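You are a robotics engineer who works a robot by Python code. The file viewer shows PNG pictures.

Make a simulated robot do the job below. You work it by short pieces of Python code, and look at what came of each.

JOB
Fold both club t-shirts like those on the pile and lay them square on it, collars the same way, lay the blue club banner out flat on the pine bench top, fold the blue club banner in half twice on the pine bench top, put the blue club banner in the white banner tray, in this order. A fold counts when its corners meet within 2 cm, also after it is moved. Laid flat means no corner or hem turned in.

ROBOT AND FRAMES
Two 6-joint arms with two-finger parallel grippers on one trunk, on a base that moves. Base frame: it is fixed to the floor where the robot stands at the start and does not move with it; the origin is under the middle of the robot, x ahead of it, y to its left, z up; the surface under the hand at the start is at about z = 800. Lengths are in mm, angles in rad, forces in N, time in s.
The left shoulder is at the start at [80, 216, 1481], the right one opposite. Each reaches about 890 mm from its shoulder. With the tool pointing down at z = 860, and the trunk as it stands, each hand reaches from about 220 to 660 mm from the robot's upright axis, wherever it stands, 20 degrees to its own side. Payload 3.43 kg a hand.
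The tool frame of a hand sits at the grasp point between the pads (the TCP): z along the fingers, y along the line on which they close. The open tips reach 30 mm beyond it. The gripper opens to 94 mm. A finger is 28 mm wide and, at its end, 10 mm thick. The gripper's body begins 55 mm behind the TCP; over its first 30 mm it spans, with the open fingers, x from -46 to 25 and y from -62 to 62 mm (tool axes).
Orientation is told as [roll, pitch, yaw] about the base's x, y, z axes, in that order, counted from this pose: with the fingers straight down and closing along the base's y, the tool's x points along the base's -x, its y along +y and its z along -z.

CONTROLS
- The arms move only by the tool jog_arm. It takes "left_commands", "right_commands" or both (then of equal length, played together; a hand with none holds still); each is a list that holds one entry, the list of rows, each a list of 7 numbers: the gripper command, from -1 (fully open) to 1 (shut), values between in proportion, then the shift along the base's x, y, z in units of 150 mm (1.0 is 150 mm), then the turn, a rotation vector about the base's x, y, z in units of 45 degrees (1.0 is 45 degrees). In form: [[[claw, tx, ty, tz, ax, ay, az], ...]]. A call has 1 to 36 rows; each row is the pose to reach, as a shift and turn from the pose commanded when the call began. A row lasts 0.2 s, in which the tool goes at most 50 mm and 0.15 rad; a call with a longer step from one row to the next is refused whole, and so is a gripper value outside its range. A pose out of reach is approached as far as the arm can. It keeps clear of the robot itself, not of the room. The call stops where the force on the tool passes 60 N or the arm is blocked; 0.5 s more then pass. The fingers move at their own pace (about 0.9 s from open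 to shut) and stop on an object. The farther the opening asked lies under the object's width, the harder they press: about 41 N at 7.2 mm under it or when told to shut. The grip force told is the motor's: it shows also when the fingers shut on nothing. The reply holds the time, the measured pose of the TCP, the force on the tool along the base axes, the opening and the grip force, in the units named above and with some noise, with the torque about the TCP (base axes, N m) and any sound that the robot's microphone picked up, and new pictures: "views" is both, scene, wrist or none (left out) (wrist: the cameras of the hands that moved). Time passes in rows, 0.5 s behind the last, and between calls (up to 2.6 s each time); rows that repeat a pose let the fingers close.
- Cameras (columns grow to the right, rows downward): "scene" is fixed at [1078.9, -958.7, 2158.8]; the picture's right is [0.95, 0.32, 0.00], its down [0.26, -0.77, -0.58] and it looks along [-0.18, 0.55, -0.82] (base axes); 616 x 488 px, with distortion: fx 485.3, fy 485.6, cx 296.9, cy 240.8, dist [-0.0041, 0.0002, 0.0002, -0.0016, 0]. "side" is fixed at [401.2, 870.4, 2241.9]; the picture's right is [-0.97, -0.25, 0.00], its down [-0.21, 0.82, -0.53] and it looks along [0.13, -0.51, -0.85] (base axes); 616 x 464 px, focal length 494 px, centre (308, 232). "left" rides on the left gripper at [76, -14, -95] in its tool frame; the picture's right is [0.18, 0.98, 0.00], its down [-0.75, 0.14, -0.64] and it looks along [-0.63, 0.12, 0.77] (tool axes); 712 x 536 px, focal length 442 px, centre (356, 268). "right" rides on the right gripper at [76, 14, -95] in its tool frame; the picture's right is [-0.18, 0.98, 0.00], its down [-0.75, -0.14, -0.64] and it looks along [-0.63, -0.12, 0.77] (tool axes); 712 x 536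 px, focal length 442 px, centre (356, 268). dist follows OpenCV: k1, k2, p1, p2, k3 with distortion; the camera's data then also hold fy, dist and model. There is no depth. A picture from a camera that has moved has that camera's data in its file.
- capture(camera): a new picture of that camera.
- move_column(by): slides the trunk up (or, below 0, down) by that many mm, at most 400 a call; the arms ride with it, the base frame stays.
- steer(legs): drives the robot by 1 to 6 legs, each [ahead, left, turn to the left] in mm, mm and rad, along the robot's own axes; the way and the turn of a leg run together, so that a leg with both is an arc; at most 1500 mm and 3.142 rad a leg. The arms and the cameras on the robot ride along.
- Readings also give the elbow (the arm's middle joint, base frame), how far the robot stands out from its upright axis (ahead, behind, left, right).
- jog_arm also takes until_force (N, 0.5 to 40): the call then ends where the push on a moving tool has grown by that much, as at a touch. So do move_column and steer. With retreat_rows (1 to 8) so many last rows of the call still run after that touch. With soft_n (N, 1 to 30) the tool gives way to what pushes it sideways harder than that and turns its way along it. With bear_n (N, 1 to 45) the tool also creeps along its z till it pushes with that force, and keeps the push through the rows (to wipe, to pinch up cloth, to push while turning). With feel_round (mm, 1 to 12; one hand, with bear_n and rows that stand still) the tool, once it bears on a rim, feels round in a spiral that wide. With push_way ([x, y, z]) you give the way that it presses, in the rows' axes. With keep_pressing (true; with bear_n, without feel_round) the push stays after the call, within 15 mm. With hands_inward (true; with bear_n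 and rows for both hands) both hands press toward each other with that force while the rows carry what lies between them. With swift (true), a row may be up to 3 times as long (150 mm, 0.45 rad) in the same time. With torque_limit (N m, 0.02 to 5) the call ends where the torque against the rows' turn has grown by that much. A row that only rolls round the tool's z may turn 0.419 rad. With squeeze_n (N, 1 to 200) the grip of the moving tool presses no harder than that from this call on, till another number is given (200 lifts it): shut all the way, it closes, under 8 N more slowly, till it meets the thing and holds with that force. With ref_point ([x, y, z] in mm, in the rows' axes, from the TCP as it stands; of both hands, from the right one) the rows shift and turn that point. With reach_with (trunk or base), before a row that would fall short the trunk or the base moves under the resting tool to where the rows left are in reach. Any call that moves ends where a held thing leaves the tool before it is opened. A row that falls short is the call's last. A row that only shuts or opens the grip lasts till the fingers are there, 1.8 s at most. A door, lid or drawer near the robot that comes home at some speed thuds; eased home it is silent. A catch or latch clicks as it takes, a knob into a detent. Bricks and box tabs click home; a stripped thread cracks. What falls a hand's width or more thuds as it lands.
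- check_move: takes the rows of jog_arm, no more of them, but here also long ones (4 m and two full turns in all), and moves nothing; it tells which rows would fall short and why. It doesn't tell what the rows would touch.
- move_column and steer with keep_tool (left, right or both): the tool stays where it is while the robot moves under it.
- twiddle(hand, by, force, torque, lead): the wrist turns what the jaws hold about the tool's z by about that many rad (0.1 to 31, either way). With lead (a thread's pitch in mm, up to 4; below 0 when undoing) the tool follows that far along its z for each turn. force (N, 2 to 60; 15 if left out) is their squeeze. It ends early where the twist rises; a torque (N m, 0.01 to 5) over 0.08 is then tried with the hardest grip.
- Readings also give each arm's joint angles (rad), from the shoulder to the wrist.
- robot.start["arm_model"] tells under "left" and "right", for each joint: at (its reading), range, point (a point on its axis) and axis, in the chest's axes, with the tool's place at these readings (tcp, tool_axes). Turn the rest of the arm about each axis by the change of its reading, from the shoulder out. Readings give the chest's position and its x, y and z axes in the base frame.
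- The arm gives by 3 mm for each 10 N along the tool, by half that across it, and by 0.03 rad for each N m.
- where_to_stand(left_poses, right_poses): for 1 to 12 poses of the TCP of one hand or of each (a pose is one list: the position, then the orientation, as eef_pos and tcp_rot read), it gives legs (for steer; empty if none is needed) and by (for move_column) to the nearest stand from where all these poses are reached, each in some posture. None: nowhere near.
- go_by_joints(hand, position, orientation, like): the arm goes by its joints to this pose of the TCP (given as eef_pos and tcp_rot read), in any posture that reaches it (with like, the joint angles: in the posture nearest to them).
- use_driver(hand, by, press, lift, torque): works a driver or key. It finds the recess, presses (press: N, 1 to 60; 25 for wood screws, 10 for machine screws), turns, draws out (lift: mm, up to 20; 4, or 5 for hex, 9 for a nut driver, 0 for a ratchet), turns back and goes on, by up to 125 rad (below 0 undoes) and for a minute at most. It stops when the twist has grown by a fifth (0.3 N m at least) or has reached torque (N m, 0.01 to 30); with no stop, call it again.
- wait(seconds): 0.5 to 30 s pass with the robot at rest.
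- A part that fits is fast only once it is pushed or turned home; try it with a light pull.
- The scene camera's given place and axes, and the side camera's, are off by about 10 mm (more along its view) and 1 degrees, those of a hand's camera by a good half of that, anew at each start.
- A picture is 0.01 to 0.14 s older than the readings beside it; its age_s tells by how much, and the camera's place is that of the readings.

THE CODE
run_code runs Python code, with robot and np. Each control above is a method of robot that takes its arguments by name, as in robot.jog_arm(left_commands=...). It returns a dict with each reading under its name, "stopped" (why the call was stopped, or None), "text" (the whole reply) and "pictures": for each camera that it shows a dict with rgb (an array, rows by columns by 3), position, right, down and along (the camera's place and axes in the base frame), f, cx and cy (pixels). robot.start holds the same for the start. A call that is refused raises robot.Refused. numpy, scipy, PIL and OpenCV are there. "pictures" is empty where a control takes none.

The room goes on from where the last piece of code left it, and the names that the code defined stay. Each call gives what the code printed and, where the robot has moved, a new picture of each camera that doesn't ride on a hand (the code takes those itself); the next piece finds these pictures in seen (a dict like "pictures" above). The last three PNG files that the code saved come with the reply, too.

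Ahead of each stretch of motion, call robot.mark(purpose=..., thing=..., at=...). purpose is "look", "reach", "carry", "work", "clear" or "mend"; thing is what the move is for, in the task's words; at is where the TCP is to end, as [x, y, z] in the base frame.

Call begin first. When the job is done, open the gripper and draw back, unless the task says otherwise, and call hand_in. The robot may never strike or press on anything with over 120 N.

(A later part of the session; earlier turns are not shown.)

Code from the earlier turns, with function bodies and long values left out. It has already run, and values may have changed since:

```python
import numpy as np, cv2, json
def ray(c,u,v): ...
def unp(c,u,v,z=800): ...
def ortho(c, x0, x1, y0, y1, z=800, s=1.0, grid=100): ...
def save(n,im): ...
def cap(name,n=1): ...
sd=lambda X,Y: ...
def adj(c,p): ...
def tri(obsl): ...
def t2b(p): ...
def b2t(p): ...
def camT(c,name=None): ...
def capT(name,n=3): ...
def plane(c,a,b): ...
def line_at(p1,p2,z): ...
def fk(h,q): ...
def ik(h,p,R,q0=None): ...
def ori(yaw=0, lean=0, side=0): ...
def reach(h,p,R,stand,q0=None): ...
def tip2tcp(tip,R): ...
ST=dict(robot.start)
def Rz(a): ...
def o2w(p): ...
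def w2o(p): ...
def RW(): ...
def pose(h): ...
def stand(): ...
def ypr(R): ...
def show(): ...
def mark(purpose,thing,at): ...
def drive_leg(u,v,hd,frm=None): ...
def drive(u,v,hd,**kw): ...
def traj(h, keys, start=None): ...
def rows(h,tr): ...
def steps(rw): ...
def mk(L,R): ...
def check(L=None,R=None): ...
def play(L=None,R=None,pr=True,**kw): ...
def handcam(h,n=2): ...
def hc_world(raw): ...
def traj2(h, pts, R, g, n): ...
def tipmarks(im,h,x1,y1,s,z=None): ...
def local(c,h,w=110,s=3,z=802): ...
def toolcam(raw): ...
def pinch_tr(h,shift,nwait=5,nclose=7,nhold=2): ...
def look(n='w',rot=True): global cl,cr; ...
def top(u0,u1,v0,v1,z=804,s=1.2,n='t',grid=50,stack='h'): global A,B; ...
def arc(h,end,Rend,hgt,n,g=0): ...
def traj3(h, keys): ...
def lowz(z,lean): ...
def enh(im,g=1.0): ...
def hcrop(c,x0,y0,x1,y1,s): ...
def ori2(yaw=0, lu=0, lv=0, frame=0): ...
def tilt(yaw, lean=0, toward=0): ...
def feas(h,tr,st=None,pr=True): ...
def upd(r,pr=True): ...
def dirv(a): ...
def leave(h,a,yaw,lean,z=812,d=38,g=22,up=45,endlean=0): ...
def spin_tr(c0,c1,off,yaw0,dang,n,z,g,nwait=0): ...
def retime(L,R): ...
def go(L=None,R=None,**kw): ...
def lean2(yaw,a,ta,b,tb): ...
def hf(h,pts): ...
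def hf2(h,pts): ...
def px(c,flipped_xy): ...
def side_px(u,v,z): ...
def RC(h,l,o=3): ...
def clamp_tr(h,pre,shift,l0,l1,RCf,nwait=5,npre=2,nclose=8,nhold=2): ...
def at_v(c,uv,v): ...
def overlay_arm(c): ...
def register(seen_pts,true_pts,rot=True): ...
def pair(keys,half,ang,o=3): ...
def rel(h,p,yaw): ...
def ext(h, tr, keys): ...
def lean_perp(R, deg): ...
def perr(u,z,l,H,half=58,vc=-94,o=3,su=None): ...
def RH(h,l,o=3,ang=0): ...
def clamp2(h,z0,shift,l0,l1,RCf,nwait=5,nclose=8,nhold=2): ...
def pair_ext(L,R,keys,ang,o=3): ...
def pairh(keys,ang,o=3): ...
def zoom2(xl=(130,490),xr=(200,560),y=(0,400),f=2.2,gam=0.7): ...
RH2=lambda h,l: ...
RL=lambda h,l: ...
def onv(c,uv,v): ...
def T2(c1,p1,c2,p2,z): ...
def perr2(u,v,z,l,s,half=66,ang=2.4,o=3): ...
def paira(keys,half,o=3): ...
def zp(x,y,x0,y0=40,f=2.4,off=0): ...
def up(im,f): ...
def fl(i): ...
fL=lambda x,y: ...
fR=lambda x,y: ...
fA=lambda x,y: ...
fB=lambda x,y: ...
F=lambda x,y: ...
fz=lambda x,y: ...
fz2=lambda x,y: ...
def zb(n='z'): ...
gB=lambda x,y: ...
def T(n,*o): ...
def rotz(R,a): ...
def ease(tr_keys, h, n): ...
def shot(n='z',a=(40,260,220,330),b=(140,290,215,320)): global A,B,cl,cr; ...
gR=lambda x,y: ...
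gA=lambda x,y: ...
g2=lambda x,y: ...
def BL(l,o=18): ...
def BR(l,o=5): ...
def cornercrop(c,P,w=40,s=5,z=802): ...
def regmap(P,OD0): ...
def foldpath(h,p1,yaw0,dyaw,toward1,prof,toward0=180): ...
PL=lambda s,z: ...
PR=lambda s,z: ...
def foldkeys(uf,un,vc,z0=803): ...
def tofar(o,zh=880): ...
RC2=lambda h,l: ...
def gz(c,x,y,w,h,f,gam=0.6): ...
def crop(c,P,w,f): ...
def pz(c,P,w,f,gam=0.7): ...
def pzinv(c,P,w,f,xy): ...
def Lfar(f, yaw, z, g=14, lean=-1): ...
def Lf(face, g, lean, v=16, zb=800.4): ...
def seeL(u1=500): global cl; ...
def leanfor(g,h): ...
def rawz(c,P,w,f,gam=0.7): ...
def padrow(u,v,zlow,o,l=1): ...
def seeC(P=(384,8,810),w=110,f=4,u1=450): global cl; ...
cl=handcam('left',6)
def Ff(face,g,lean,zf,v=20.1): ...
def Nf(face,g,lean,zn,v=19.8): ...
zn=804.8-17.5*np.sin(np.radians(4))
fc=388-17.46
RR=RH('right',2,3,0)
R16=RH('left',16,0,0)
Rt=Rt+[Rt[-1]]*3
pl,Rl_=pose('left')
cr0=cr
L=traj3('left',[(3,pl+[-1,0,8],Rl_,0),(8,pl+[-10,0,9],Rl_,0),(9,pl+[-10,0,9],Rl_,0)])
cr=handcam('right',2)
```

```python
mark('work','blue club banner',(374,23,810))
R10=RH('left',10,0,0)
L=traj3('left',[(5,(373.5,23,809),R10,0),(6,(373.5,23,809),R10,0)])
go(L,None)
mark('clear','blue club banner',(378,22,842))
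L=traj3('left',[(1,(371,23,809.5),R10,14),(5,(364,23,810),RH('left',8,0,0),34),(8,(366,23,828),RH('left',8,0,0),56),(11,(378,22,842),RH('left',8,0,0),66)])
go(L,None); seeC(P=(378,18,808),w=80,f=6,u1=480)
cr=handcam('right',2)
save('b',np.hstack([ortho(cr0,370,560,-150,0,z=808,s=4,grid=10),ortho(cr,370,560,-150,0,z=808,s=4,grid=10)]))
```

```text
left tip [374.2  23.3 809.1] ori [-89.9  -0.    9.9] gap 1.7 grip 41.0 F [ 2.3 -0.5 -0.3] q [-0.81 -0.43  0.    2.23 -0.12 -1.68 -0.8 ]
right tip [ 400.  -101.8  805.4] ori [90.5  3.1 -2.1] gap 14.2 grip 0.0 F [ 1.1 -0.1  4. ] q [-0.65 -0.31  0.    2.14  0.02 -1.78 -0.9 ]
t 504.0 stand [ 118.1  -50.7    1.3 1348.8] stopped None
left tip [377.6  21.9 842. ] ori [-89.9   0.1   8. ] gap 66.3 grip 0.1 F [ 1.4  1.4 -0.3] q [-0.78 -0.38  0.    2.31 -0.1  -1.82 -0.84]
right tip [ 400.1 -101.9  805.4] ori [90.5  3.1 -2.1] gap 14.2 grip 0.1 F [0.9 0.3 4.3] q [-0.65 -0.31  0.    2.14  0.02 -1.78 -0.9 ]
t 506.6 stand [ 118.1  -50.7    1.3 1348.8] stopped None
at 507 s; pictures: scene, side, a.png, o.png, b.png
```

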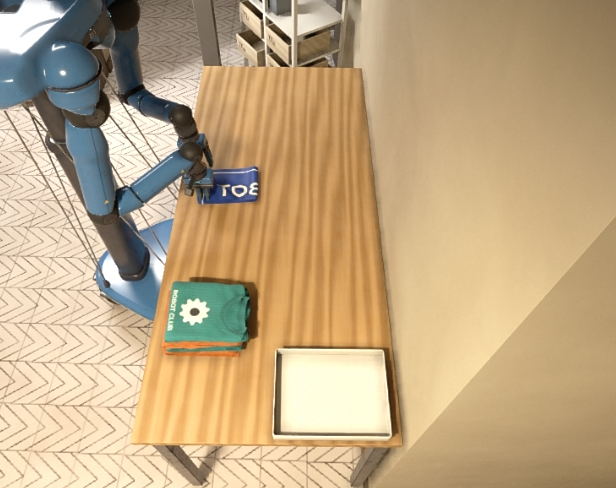

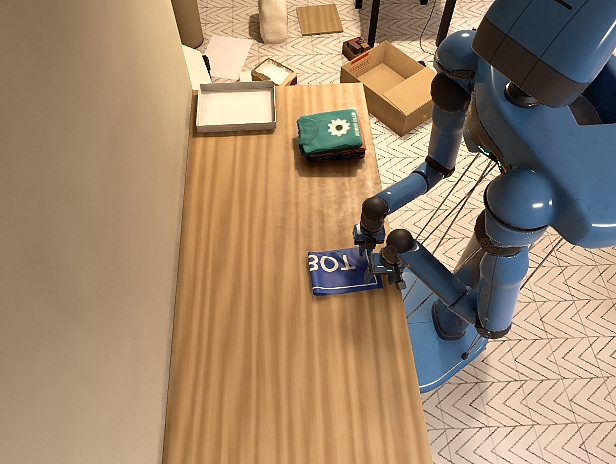

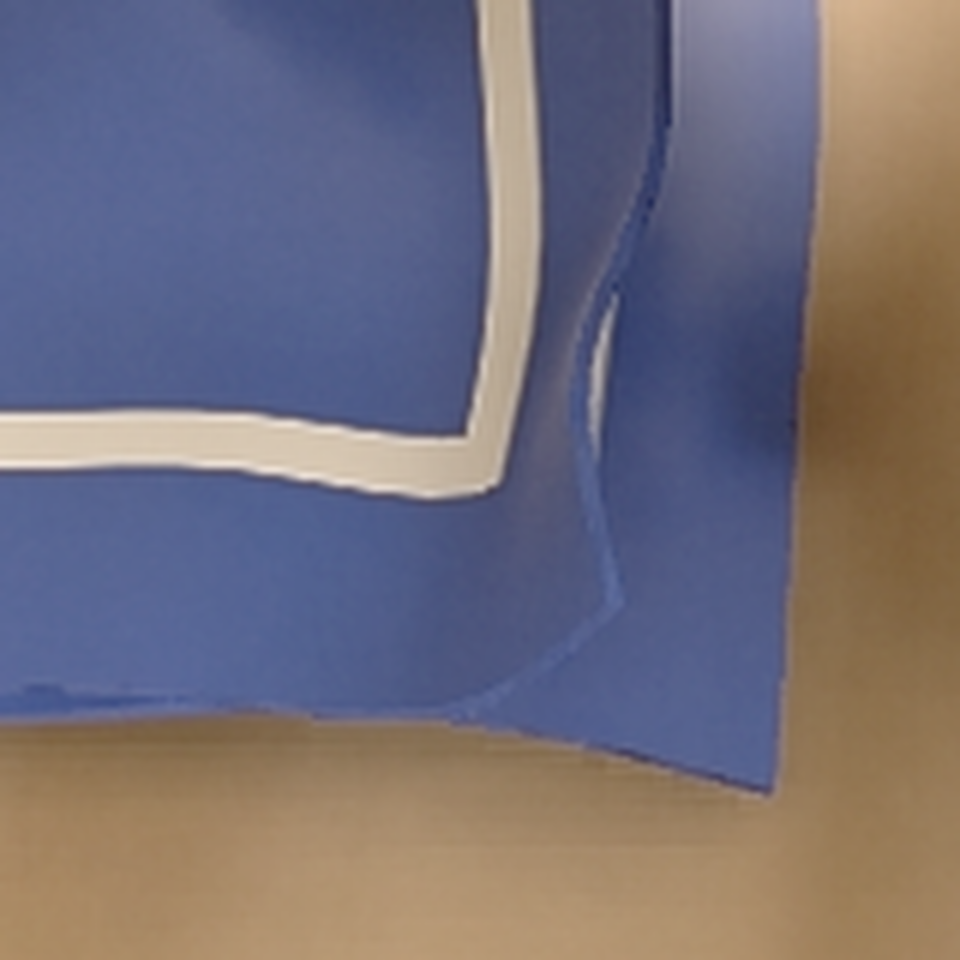

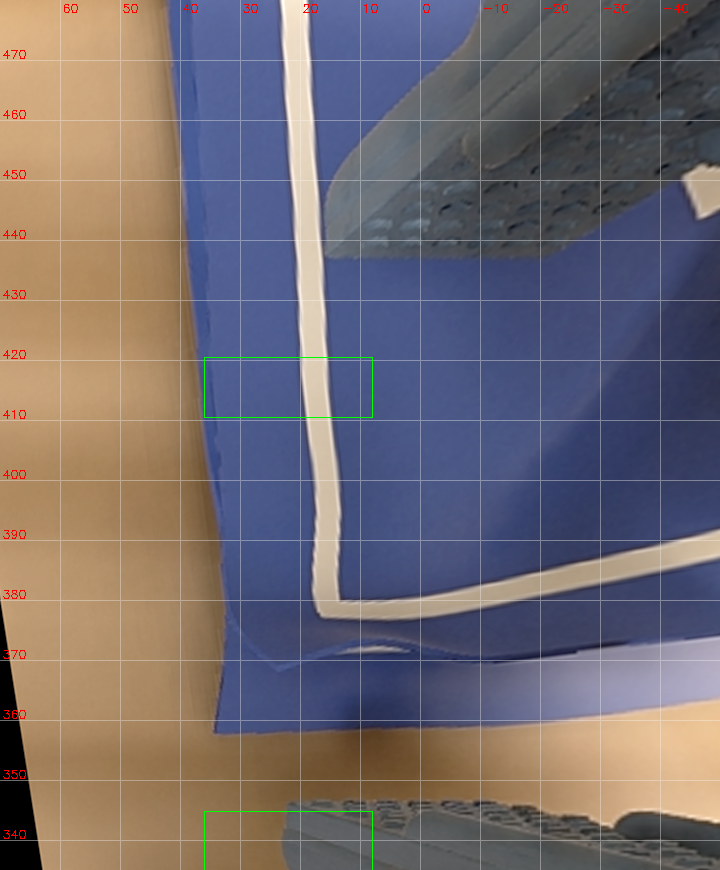

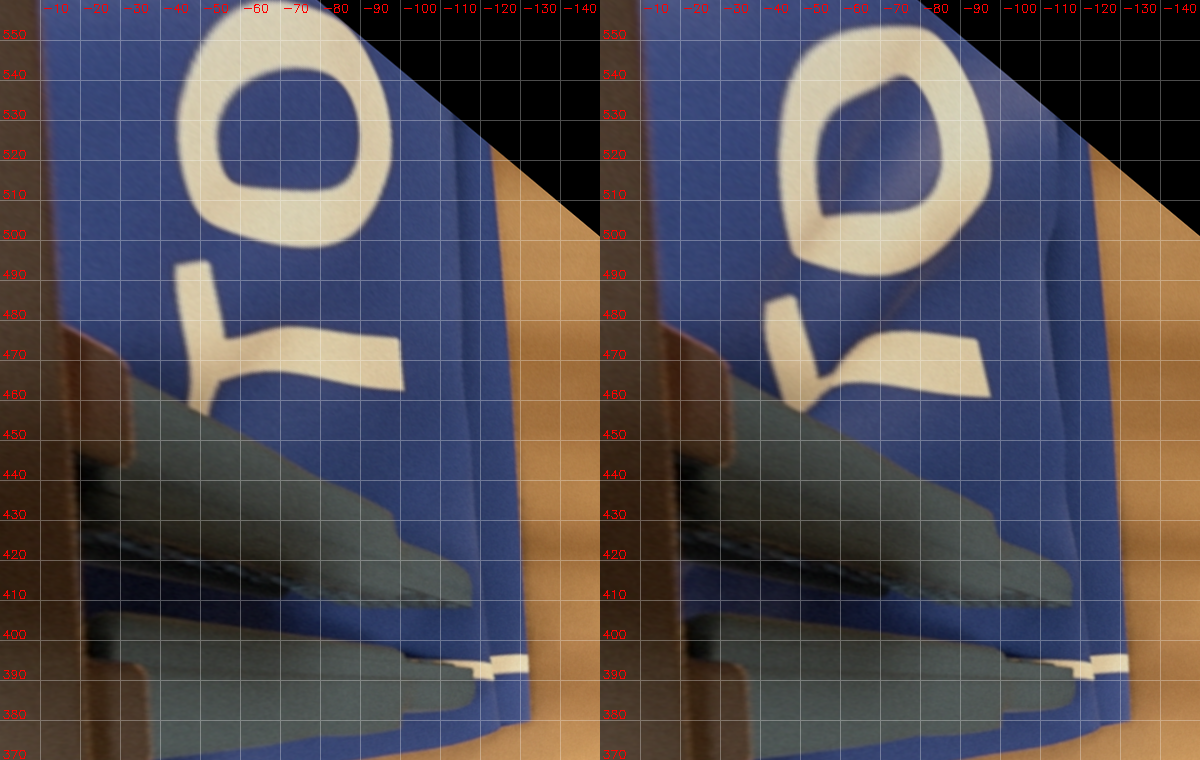

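```python
mark('work','blue club banner',(401,24,807))
kk=[(4,)+Lf(374,66,6,v=24,zb=828),(8,)+Lf(369,66,5,v=24,zb=812),(11,)+Lf(367.5,66,5,v=24,zb=802.8),(15,)+Lf(367.5,66,5,v=24,zb=802.8)]
go(traj3('left',kk),None)
cpress=handcam('left',2)
mark('clear','blue club banner',(382,22,842))
pl,Rl_=pose('left'); pr,Rr_=pose('right')
L=traj3('left',[(3,pl+[0,0,14],Rl_,66),(7,(382,22,843),RH('left',8,0,0),66)])
Rt=traj3('right',[(3,pr+[0,0,14],Rr_,14),(7,(402,-102,843),RH('right',8,3,0),44)])
go(L,Rt); seeC(P=(374,20,808),w=70,f=6,u1=480)
save('a',np.hstack([pz(cpress,(374,20,808),70,6,0.6),pz(cl,(374,20,808),70,6,0.6)]))
cr=handcam('right',2); save('b',gz(cr,0,0,712,400,1.5,0.7)); print(cl['position'])
```

```text
| left_mean force: [3.16, 0.85, 4.0] | right_mean force: [1.32, 0.33, 3.84]
left tip [400.1  23.7 807.3] ori [-90.2   0.3   5. ] gap 66.3 grip 0.1 F [3.2 0.  3.9] q [-0.67 -0.33  0.    2.16 -0.05 -1.76 -0.94]
right tip [ 399.9 -101.8  805.4] ori [90.5  3.1 -2.1] gap 14.2 grip 0.1 F [ 1.5 -0.1  3.9] q [-0.65 -0.31  0.    2.14  0.02 -1.78 -0.9 ]
t 509.6 stand [ 118.1  -50.7    1.3 1348.8] stopped None
left tip [381.6  21.8 842.4] ori [-90.2  -0.2   8. ] gap 66.3 grip 0.2 F [2.4 1.  0.5] q [-0.77 -0.37  0.    2.3  -0.1  -1.83 -0.86]
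right tip [ 402.  -102.3  841.5] ori [90.3  2.6 -8. ] gap 44.6 grip 0.1 F [ 1.1 -0.  -1.5] q [-0.72 -0.33  0.    2.27 -0.06 -1.8  -0.85]
t 511.4 stand [ 118.1  -50.7    1.3 1348.8] stopped None
[349.77329902  93.27615264 960.83576927]
at 511 s; pictures: scene, side, o.png, a.png, b.png
```

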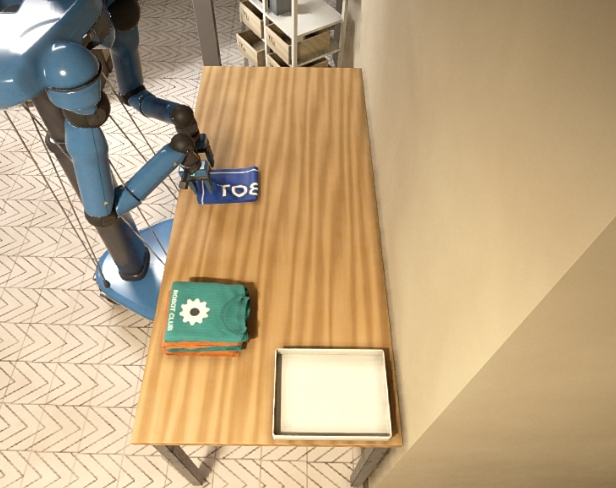

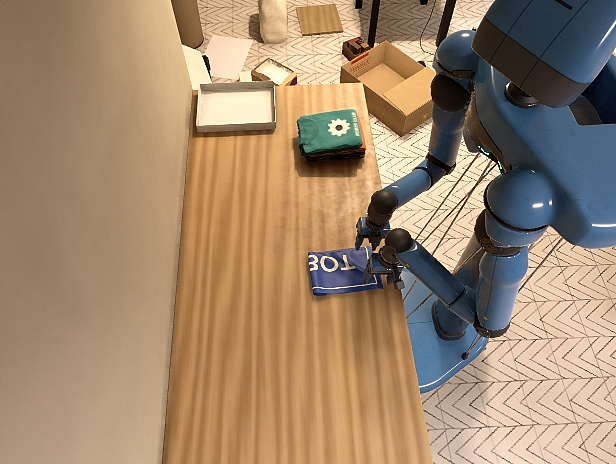

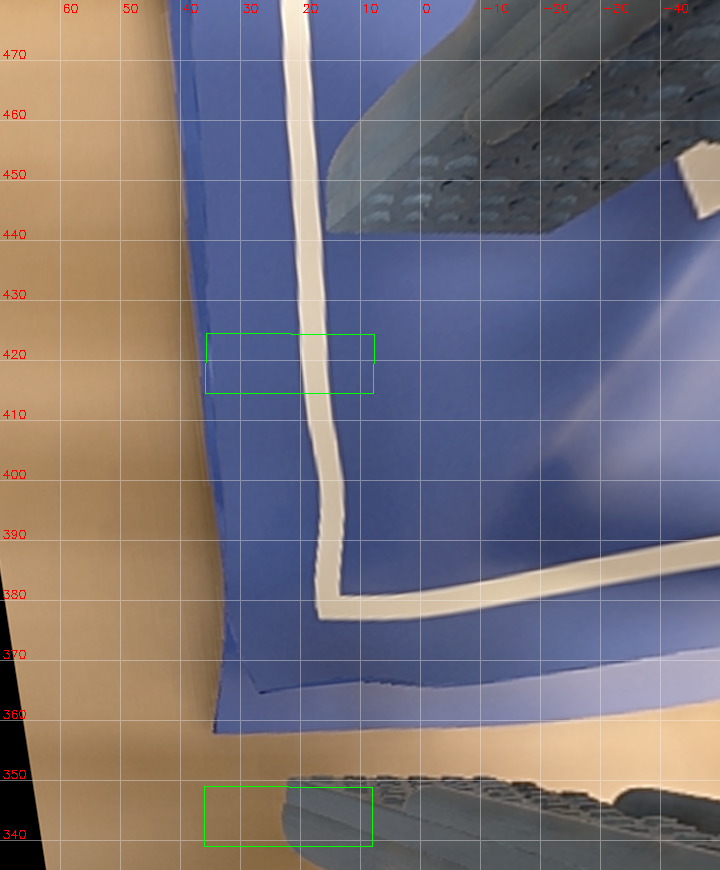

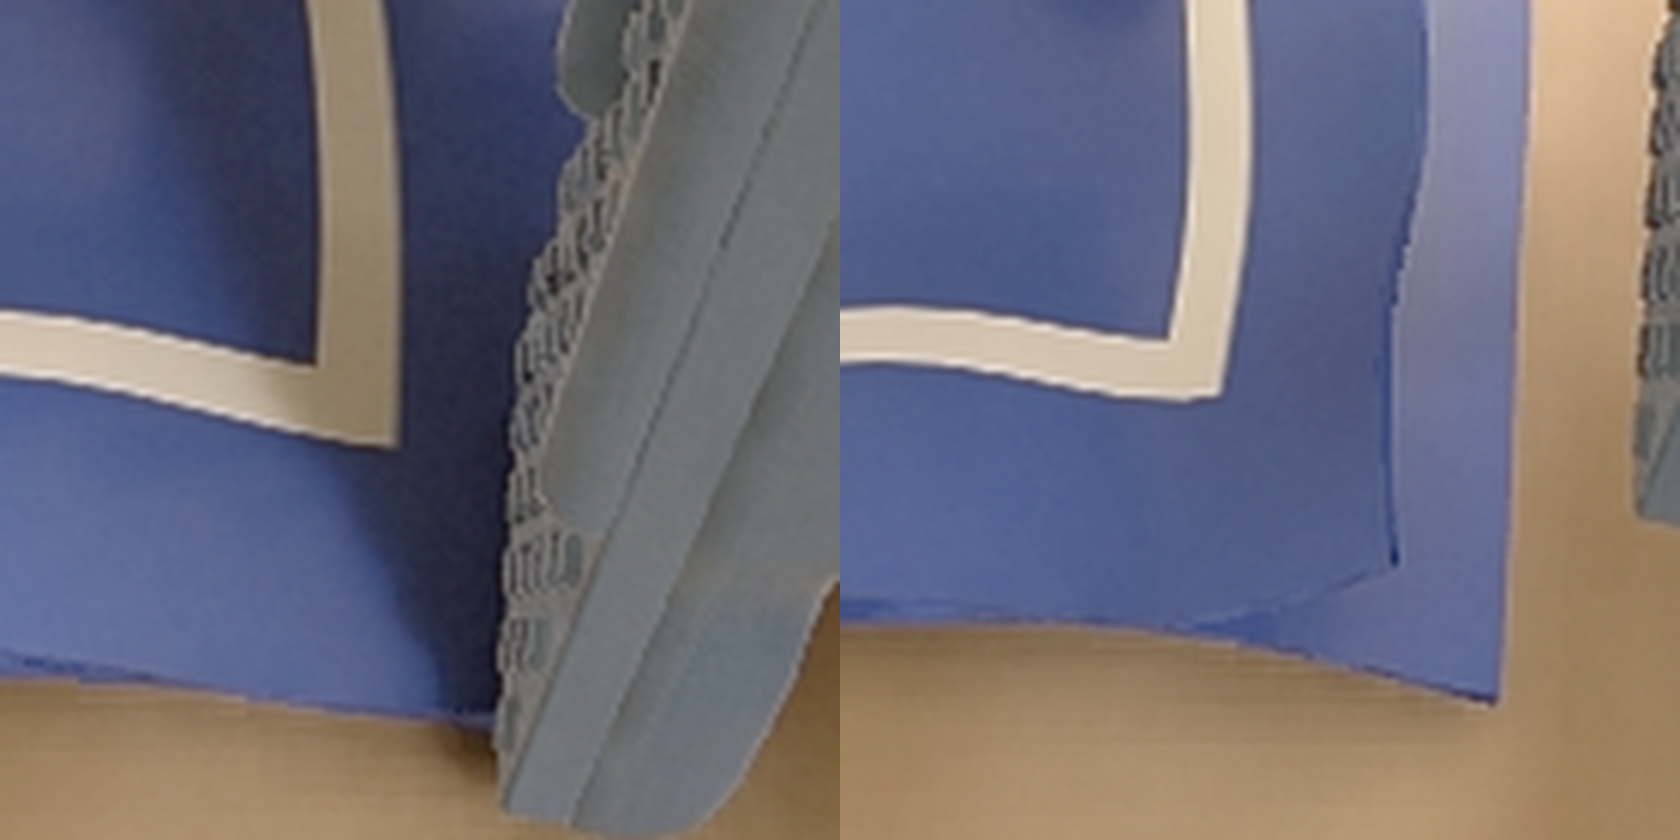

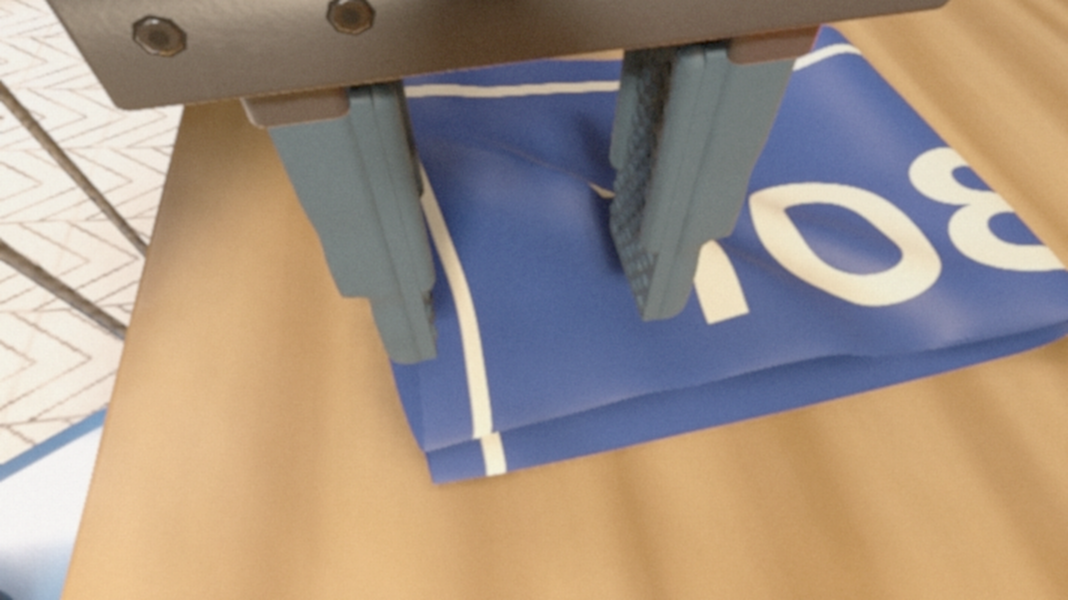

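```python
print({k:v for k,v in ST.items() if k not in('pictures','text')})
top(320,640,-200,100,z=808,s=2.8,n='t')
top(560,1060,-980,-480,z=850,s=1.6,n='u')
```

```text
{'stopped': None, 'clock': 511.4, 'left_eef_pos': [360.7, 122.0, 872.1], 'left_tcp_rot': [0.14, 0.003, -1.306], 'left_contact_force': [2.0, 1.6, 0.5], 'left_ft_torque': [-0.17, -0.01, -0.07], 'left_finger_gap': 66.3, 'left_grasp_force': 0.2, 'left_joint angles': [-0.77, -0.372, 0.0, 2.302, -0.101, -1.829, -0.857], 'left_elbow': [58.0, 257.0, 998.0], 'right_eef_pos': [413.5, 6.5, 871.2], 'right_tcp_rot': [-0.14, -0.045, 1.843], 'right_contact_force': [1.1, 0.3, -1.5], 'right_ft_torque': [0.05, 0.21, -0.05], 'right_finger_gap': 44.6, 'right_grasp_force': 0.1, 'right_joint angles': [-0.716, -0.333, 0.0, 2.272, -0.061, -1.805, -0.853], 'right_elbow': [223.0, -272.0, 994.0], 'trunk travel left (down, up)': [-680.0, 160.0], 'robot x, y, heading': [129.7, -16.4, 0.291], 'stands out': [320.0, 360.0, 360.0, 360.0], 'chest position': [129.0, -17.4, 1348.8], 'chest axes': [[0.9581, 0.2864, 0.0001], [-0.2864, 0.9581, 0.0], [-0.0001, -0.0001, 1.0]], 'arm_model': {'left': {'at': [0.06632, 0.18326, 0.0, 1.80903, -0.00052, -1.99037, -0.06528], 'range': [[-1.8675, 1.8675], [-1.15192, 2.16421], [0.0, 0.0], [0.03491, 2.56563], [-2.86234, 2.86234], [-2.00713, 2.00713], [-3.00197, 3.00197]], 'point': [[79.6, 215.6, 102.1], [79.6, 215.6, 0.2], [99.4, 216.9, -106.7], [181.9, 222.4, -349.4], [289.5, 229.6, -341.6], [486.1, 242.6, -253.2], [486.3, 242.7, -323.2]], 'axis': [[-0.0003, 0.0, 1.0], [0.0663, -0.9978, 0.0], [0.0, 0.0, 0.0], [0.0663, -0.9978, 0.0], [-0.9104, -0.0605, -0.4093], [0.0665, -0.9978, -0.0005], [-0.0021, -0.0007, 1.0]], 'slides': [False, False, False, False, False, False, False], 'tcp': [486.5, 242.7, -458.2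], 'tool_axes': [[-1.0, -0.0012, -0.0021], [-0.0012, 1.0, 0.0007], [0.0021, 0.0007, -1.0]]}, 'right': {'at': [-0.03037, 0.5709, 0.0, 1.4207, 0.0, -1.99125, 0.03037], 'range': [[-1.8675, 1.8675], [-1.15192, 2.16421], [0.0, 0.0], [0.03491, 2.56563], [-2.86234, 2.86234], [-2.00713, 2.00713], [-3.00197, 3.00197]], 'point': [[79.6, -215.6, 102.1], [79.6, -215.6, 0.2], [138.4, -213.9, -91.2], [306.6, -208.8, -284.7], [414.4, -205.5, -276.9], [611.4, -199.5, -188.7], [611.4, -199.5, -258.7]], 'axis': [[0.0003, 0.0, -1.0], [0.0303, -0.9995, 0.0], [0.0, 0.0, 0.0], [0.0303, -0.9995, 0.0], [0.9123, 0.0277, 0.4086], [0.0303, -0.9995, 0.0], [0.0004, 0.0, -1.0]], 'slides': [False, False, False, False, False, False, False], 'tcp': [611.5, -199.5, -393.7], 'tool_axes': [[-1.0, 0.0, -0.0004], [0.0, 1.0, 0.0], [0.0004, 0.0, -1.0]]}}, "left joints allow a turn about the tool's z of": [2.094, -3.84], "right joints allow a turn about the tool's z of": [3.84, -2.094], 'left_mean force': [3.16, 0.85, 4.0], 'right_mean force': [1.32, 0.33, 3.84], 'left hand out of reach, approached as far as the arm can': 'row 7 (row 7: joint 5 at its end (1 is at the shoulder); short by 11.0 mm and 0.035 rad)', 'right_still pressing with': 12, 'left_still pressing with': 11}
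at 511 s; pictures: t.png, u.png
```

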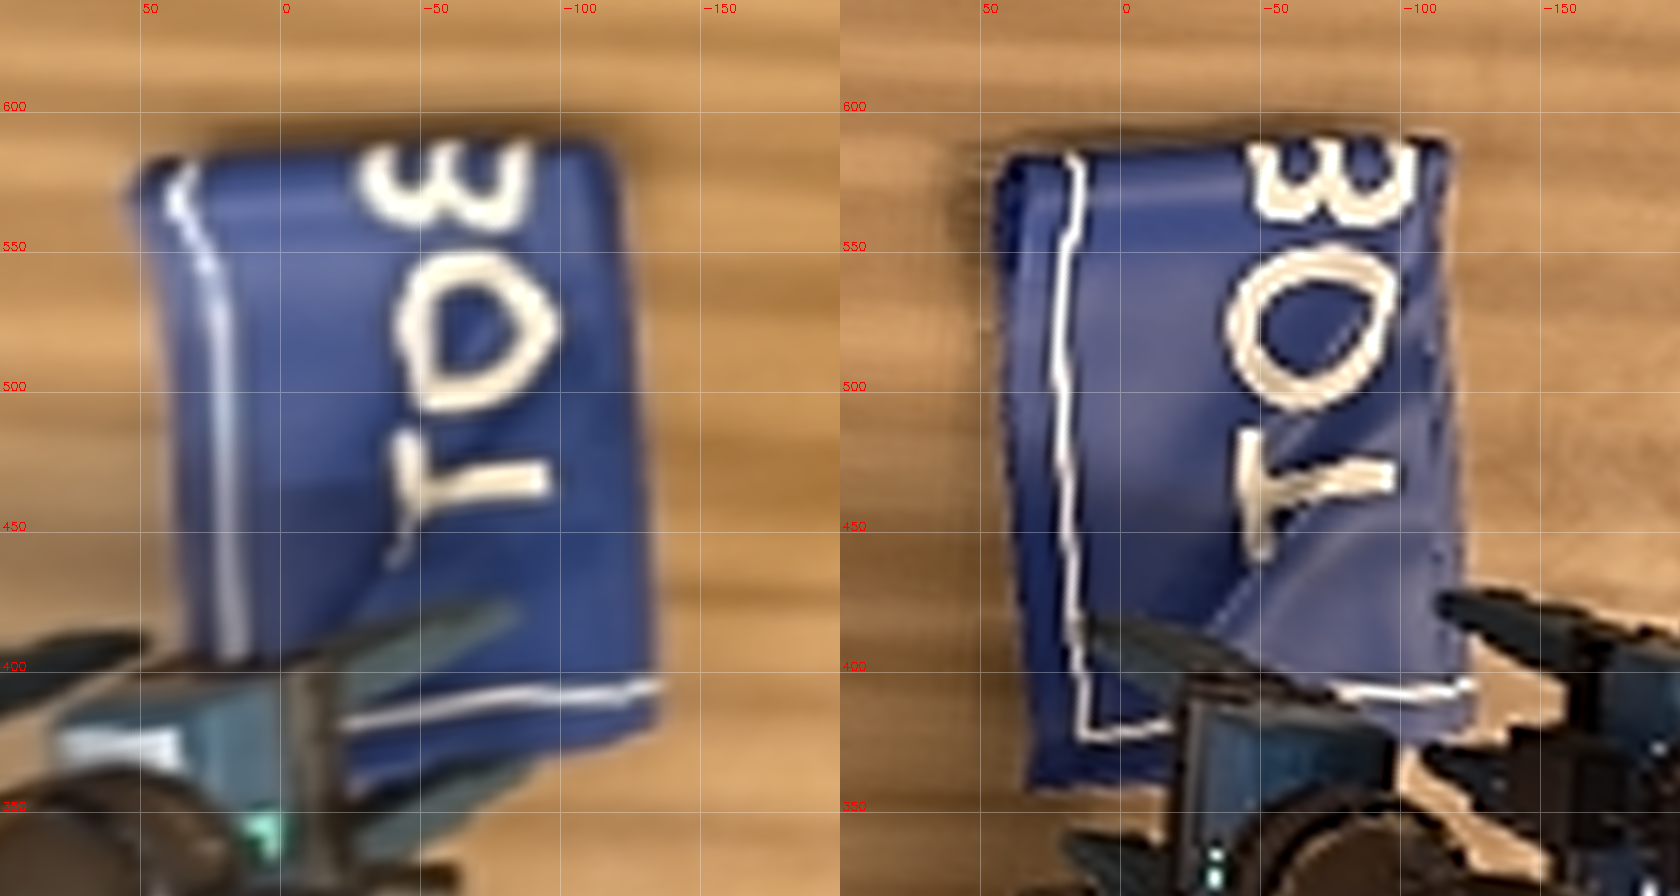

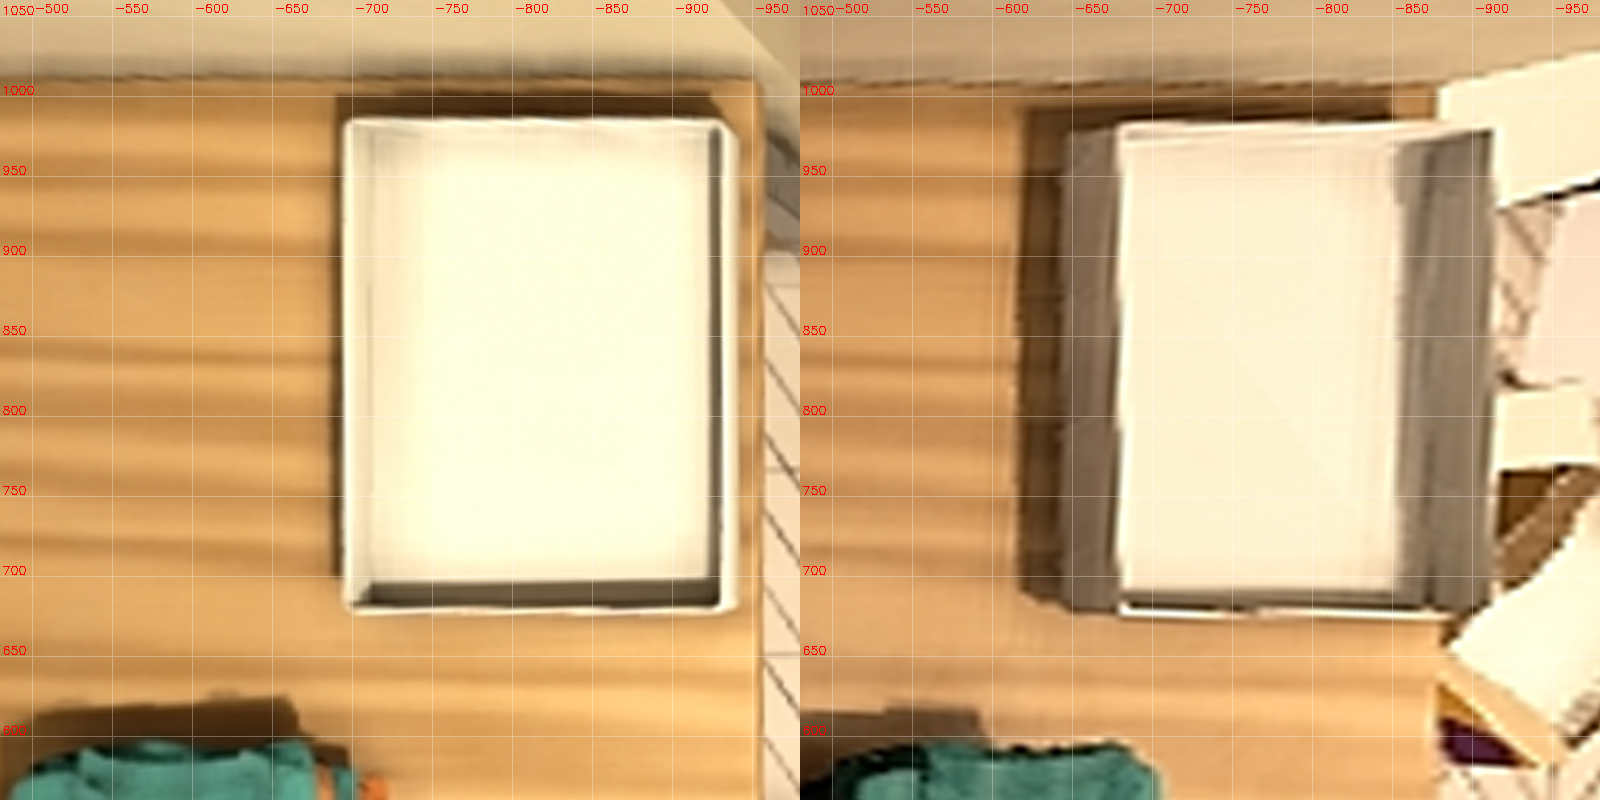

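```python
A=capT('scene',3);B=capT('side',3)
save('t',np.hstack([ortho(A,-350,650,-1050,450,z=150,s=0.55,grid=100),ortho(B,-350,650,-1050,450,z=150,s=0.55,grid=100)]))
save('a',up(A['rgb'][60:488,0:260],3))
def hands(u,z,lean,vc=-807,half=62,ang=0,o=3):
    return [(np.array([u,vc,z])+sg*half*dirv(90+ang),RH(h,lean,o,ang),0) for h,sg in(('left',1),('right',-1))]
for st in [(130,-505,0),(125,-505,-15),(120,-505,-25),(120,-540,-20),(120,-560,-15),(120,-600,-10),(120,-600,0)]:
  for H in (1220,1280,1340):
    out=[]
    for (u,z,l) in [(925,1030,35),(915,995,30),(840,900,15),(760,830,5),(750,808,2)]:
        hs=hands(u,z,l)
        out.append([round(feas(h,[hs[i]],st+(H,),pr=False)) for i,h in enumerate(('left','right'))])
    print(st,H,out)
```

```text
(130, -505, 0) 1220 [[35, 0], [40, 0], [32, 0], [18, 0], [22, 0]]
(130, -505, 0) 1280 [[38, 0], [44, 0], [40, 0], [30, 0], [36, 0]]
(130, -505, 0) 1340 [[45, 0], [52, 0], [53, 0], [46, 0], [53, 0]]
(125, -505, -15) 1220 [[0, 0], [0, 0], [0, 0], [0, 0], [0, 0]]
(125, -505, -15) 1280 [[0, 0], [2, 0], [0, 0], [0, 0], [0, 0]]
(125, -505, -15) 1340 [[1, 0], [9, 0], [12, 0], [7, 0], [15, 0]]
(120, -505, -25) 1220 [[0, 16], [0, 21], [0, 12], [0, 0], [0, 0]]
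(120, -505, -25) 1280 [[0, 18], [0, 25], [0, 20], [0, 4], [0, 11]]
(120, -505, -25) 1340 [[0, 25], [0, 34], [0, 32], [0, 20], [0, 28]]
(120, -540, -20) 1220 [[0, 0], [0, 2], [0, 0], [0, 0], [0, 0]]
(120, -540, -20) 1280 [[0, 0], [0, 5], [0, 1], [0, 0], [0, 0]]
(120, -540, -20) 1340 [[0, 4], [0, 13], [0, 13], [0, 2], [0, 10]]
(120, -560, -15) 1220 [[0, 0], [0, 0], [0, 0], [0, 0], [0, 0]]
(120, -560, -15) 1280 [[0, 0], [0, 0], [0, 0], [0, 0], [0, 0]]
(120, -560, -15) 1340 [[0, 0], [0, 0], [0, 0], [0, 0], [0, 0]]
(120, -600, -10) 1220 [[0, 0], [0, 0], [0, 0], [0, 0], [0, 0]]
(120, -600, -10) 1280 [[0, 0], [0, 0], [0, 0], [0, 0], [0, 0]]
(120, -600, -10) 1340 [[0, 0], [0, 0], [0, 0], [0, 0], [0, 0]]
(120, -600, 0) 1220 [[1, 0], [6, 0], [0, 0], [0, 0], [0, 0]]
(120, -600, 0) 1280 [[3, 0], [10, 0], [7, 0], [0, 0], [2, 0]]
(120, -600, 0) 1340 [[9, 0], [18, 0], [19, 0], [12, 0], [19, 0]]
at 511 s; pictures: t.png, a.png
```

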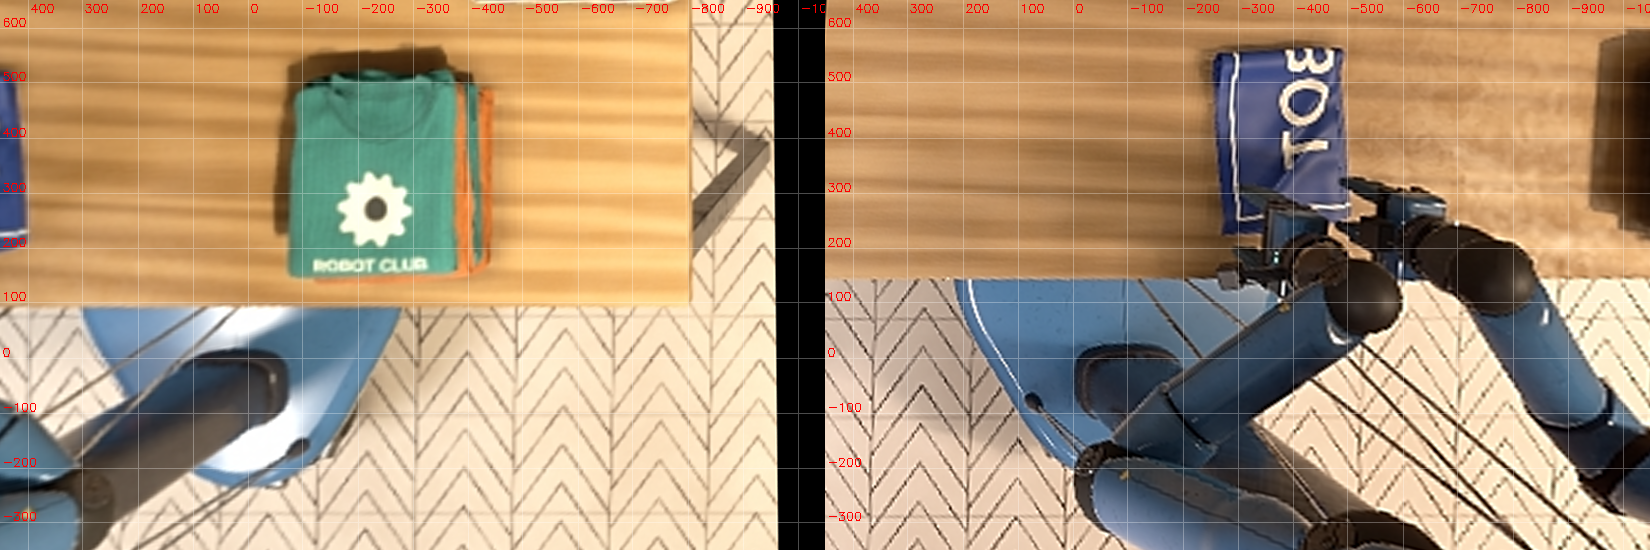

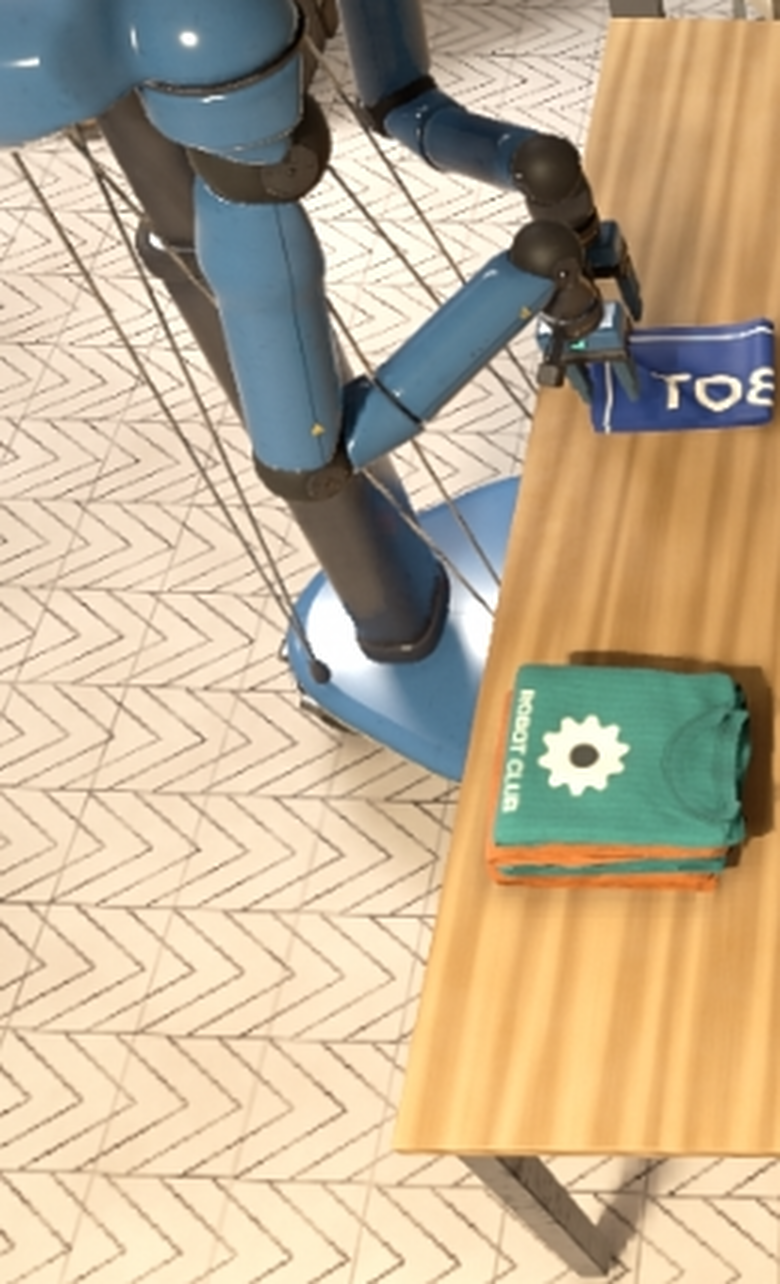

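```python
save('a',up(A['rgb'][40:330,60:230],5))
save('b',up(B['rgb'][110:400,370:560],5))
cl=handcam('left',1); cr=handcam('right',1)
save('c',np.hstack([cl['rgb'],cr['rgb']]))
```

```text
at 511 s; pictures: a.png, b.png, c.png
```

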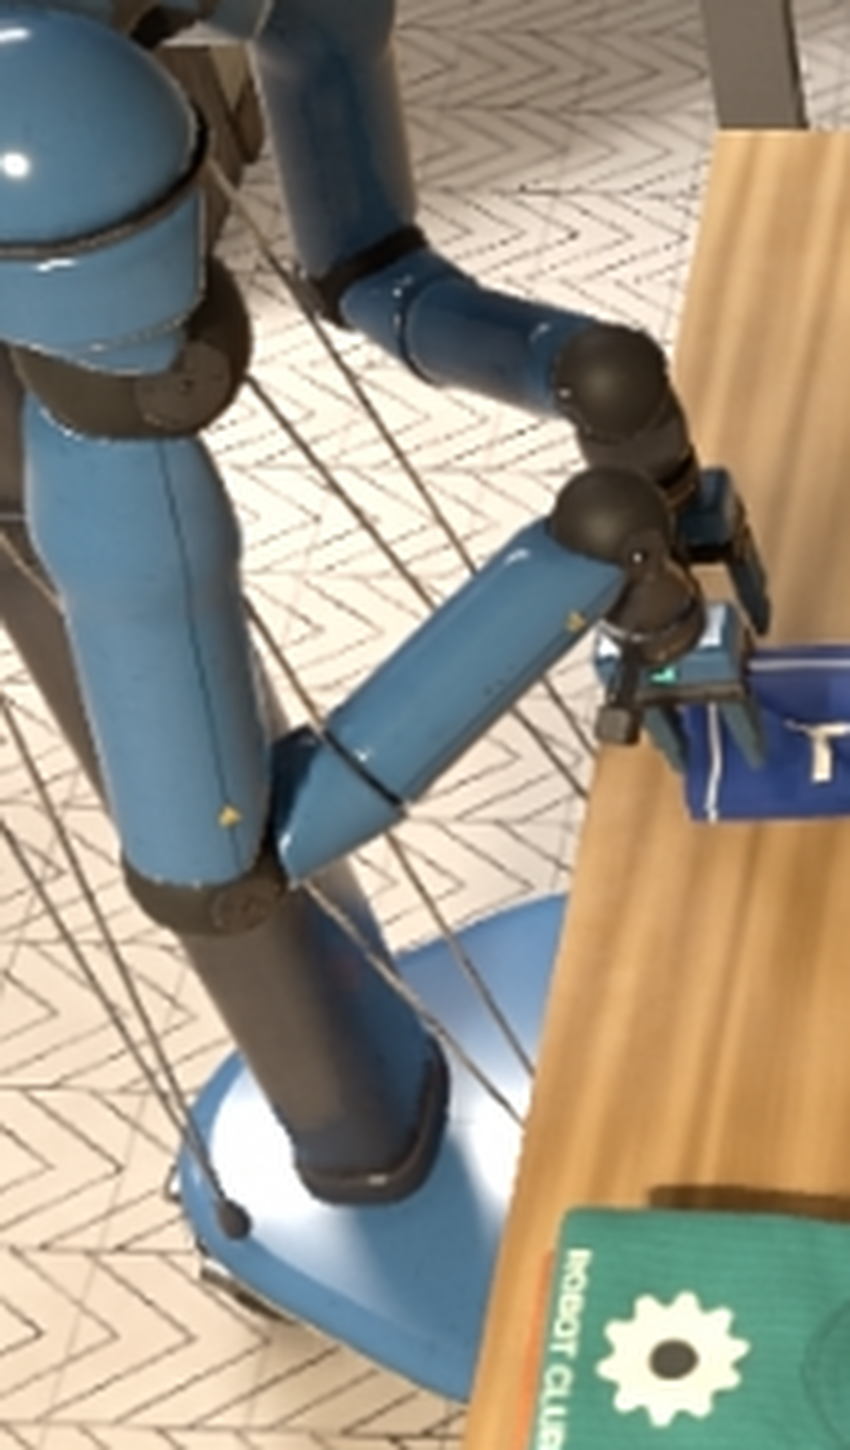

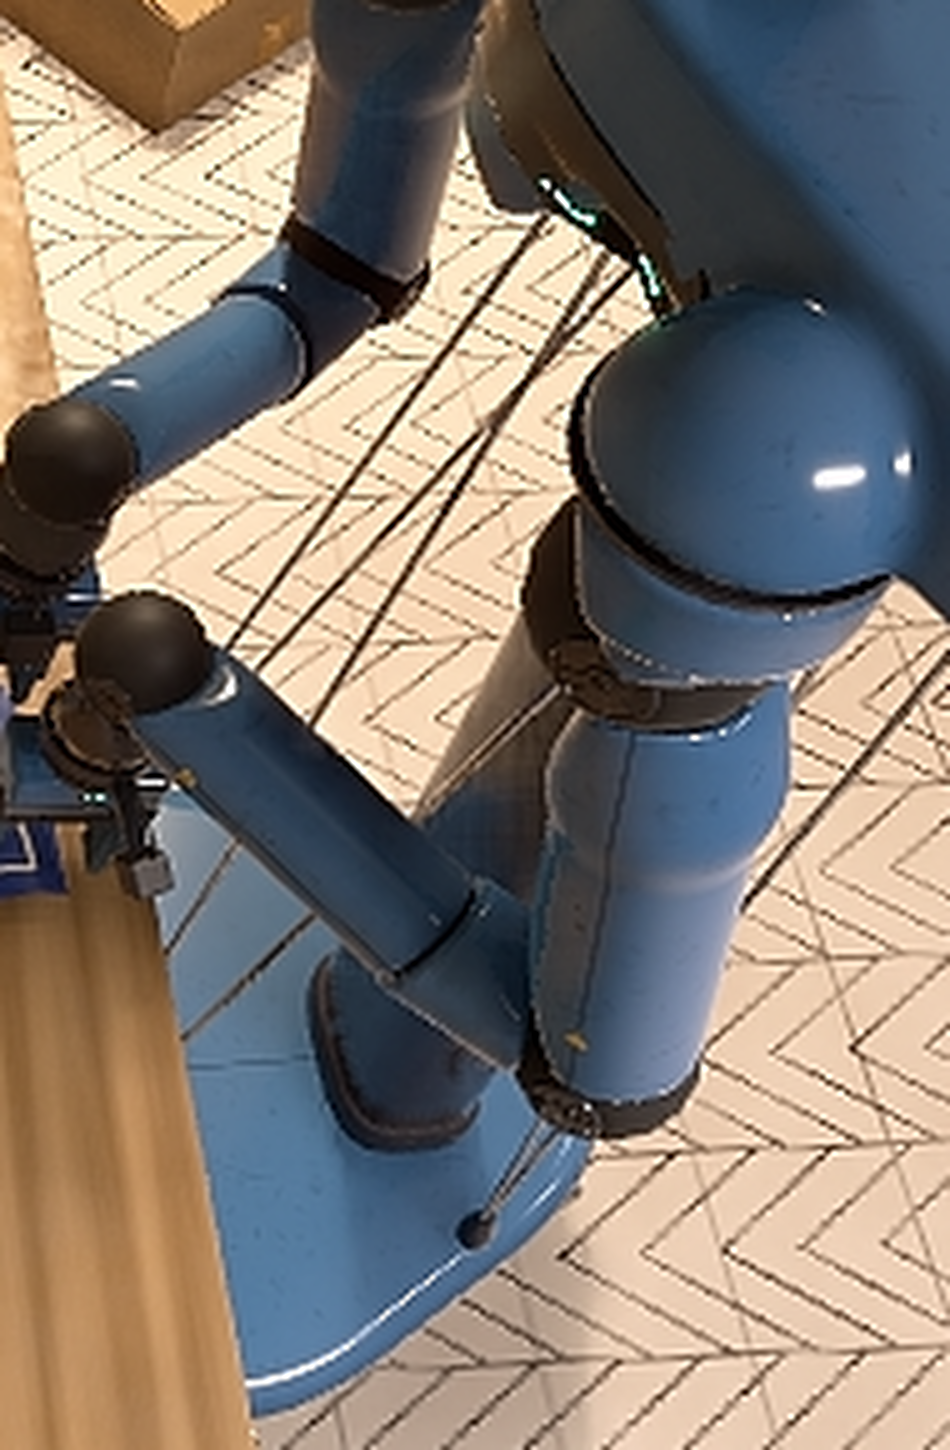

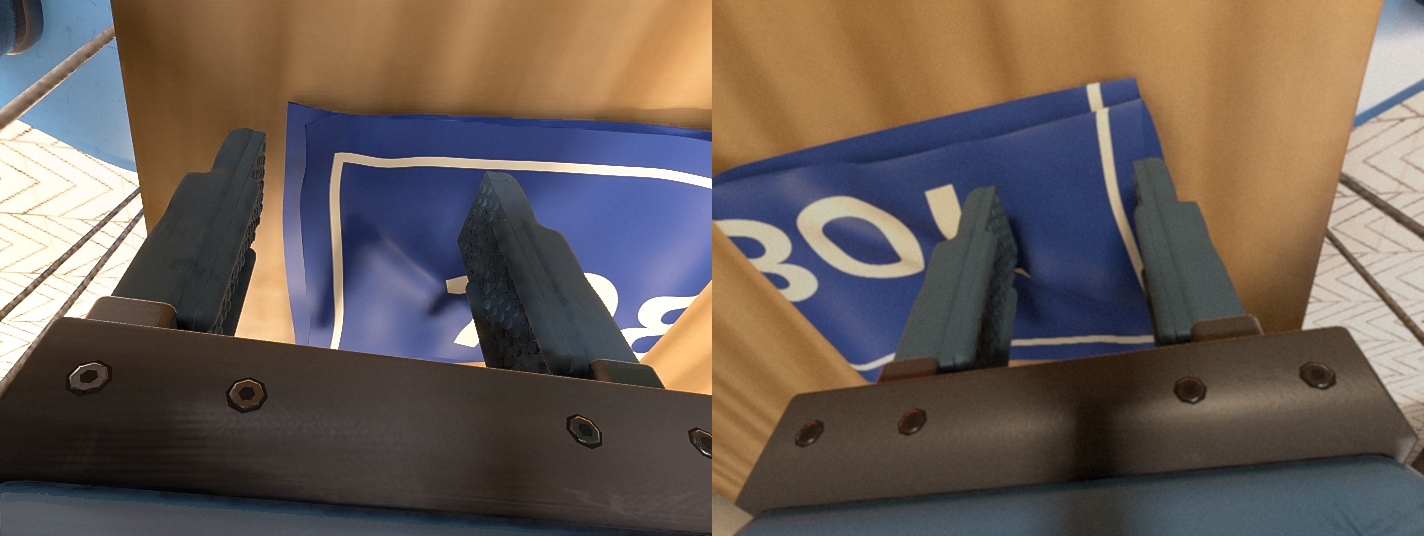

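```python
def plane(c,p,q,x0,y0,f=5):
    d1=ray(c,x0+p[0]/f-0.4,y0+p[1]/f-0.4); d2=ray(c,x0+q[0]/f-0.4,y0+q[1]/f-0.4); n=np.cross(d1,d2); n/=np.linalg.norm(n); return n,n@c['position']
a={1:((212,170),(470,565)),2:((250,380),(587,795)),3:((247,600),(533,1075)),4:((310,885),(525,1125))}
b={1:((548,222),(232,643)),2:((630,265),(258,668)),3:((605,257),(165,950)),4:((560,690),(187,1038))}
st=stand()
for i,j in [(1,3),(1,4),(2,3),(2,4),(3,1),(3,2),(4,1),(4,2)]:
    n1,d1=plane(A,*a[i],60,40); n2,d2=plane(B,*b[j],370,110); out=[]
    for z in (250,770,1200):
        X=np.linalg.solve(np.array([n1,n2,[0,0,1]]),[d1,d2,z]); out.append((Rz(-np.radians(st[2]))@(X-[st[0],st[1],0]))[:2].round(0).tolist())
    print(i,j,out)
# base anchors / outline
print(tri([(A,(60+232/5,40+1222/5))  ,(B,(370+475/5,110+1228/5))]))
for z in (0,):
    print('leg foot',unp(A,600/3,60+1272/3,0).round(0),unp(A,625/3,60+1262/3,0).round(0),'leg top',unp(A,470/3,60+1155/3,700).round(0))
```

```text
1 3 [[231.0, 107.0], [138.0, 60.0], [61.0, 21.0]]
1 4 [[230.0, 107.0], [104.0, 115.0], [-1.0, 122.0]]
2 3 [[233.0, 110.0], [119.0, 37.0], [24.0, -24.0]]
2 4 [[233.0, 110.0], [76.0, 95.0], [-55.0, 82.0]]
3 1 [[153.0, -167.0], [71.0, -134.0], [4.0, -106.0]]
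3 2 [[152.0, -165.0], [57.0, -111.0], [-22.0, -65.0]]
4 1 [[158.0, -162.0], [34.0, -174.0], [-68.0, -185.0]]
4 2 [[157.0, -161.0], [13.0, -150.0], [-106.0, -141.0]]
(array([-196.15546387,    5.86698226,  -37.32370912]), [9.5, 9.9])
leg foot [ 359. -923.    0.] [ 391. -911.    0.] leg top [ 346. -926.  700.]
at 511 s; pictures: none, as the robot has not moved
```

```python
S=robot.start['pictures']; print(S.keys(), robot.start.get('stands out'))
A0=dict(A); A0['rgb']=S['scene']['rgb']; B0=dict(B); B0['rgb']=S['side']['rgb']
save('t',np.hstack([ortho(A0,-450,550,-500,500,z=130,s=0.8,grid=100),ortho(B0,-450,550,-500,500,z=130,s=0.8,grid=100)]))
save('u',ortho(A,200,600,-1050,-750,z=0,s=2,grid=50))
```

```text
dict_keys(['scene', 'right', 'left', 'side']) [660.0, 330.0, 300.0, 300.0]
at 511 s; pictures: t.png, u.png
```

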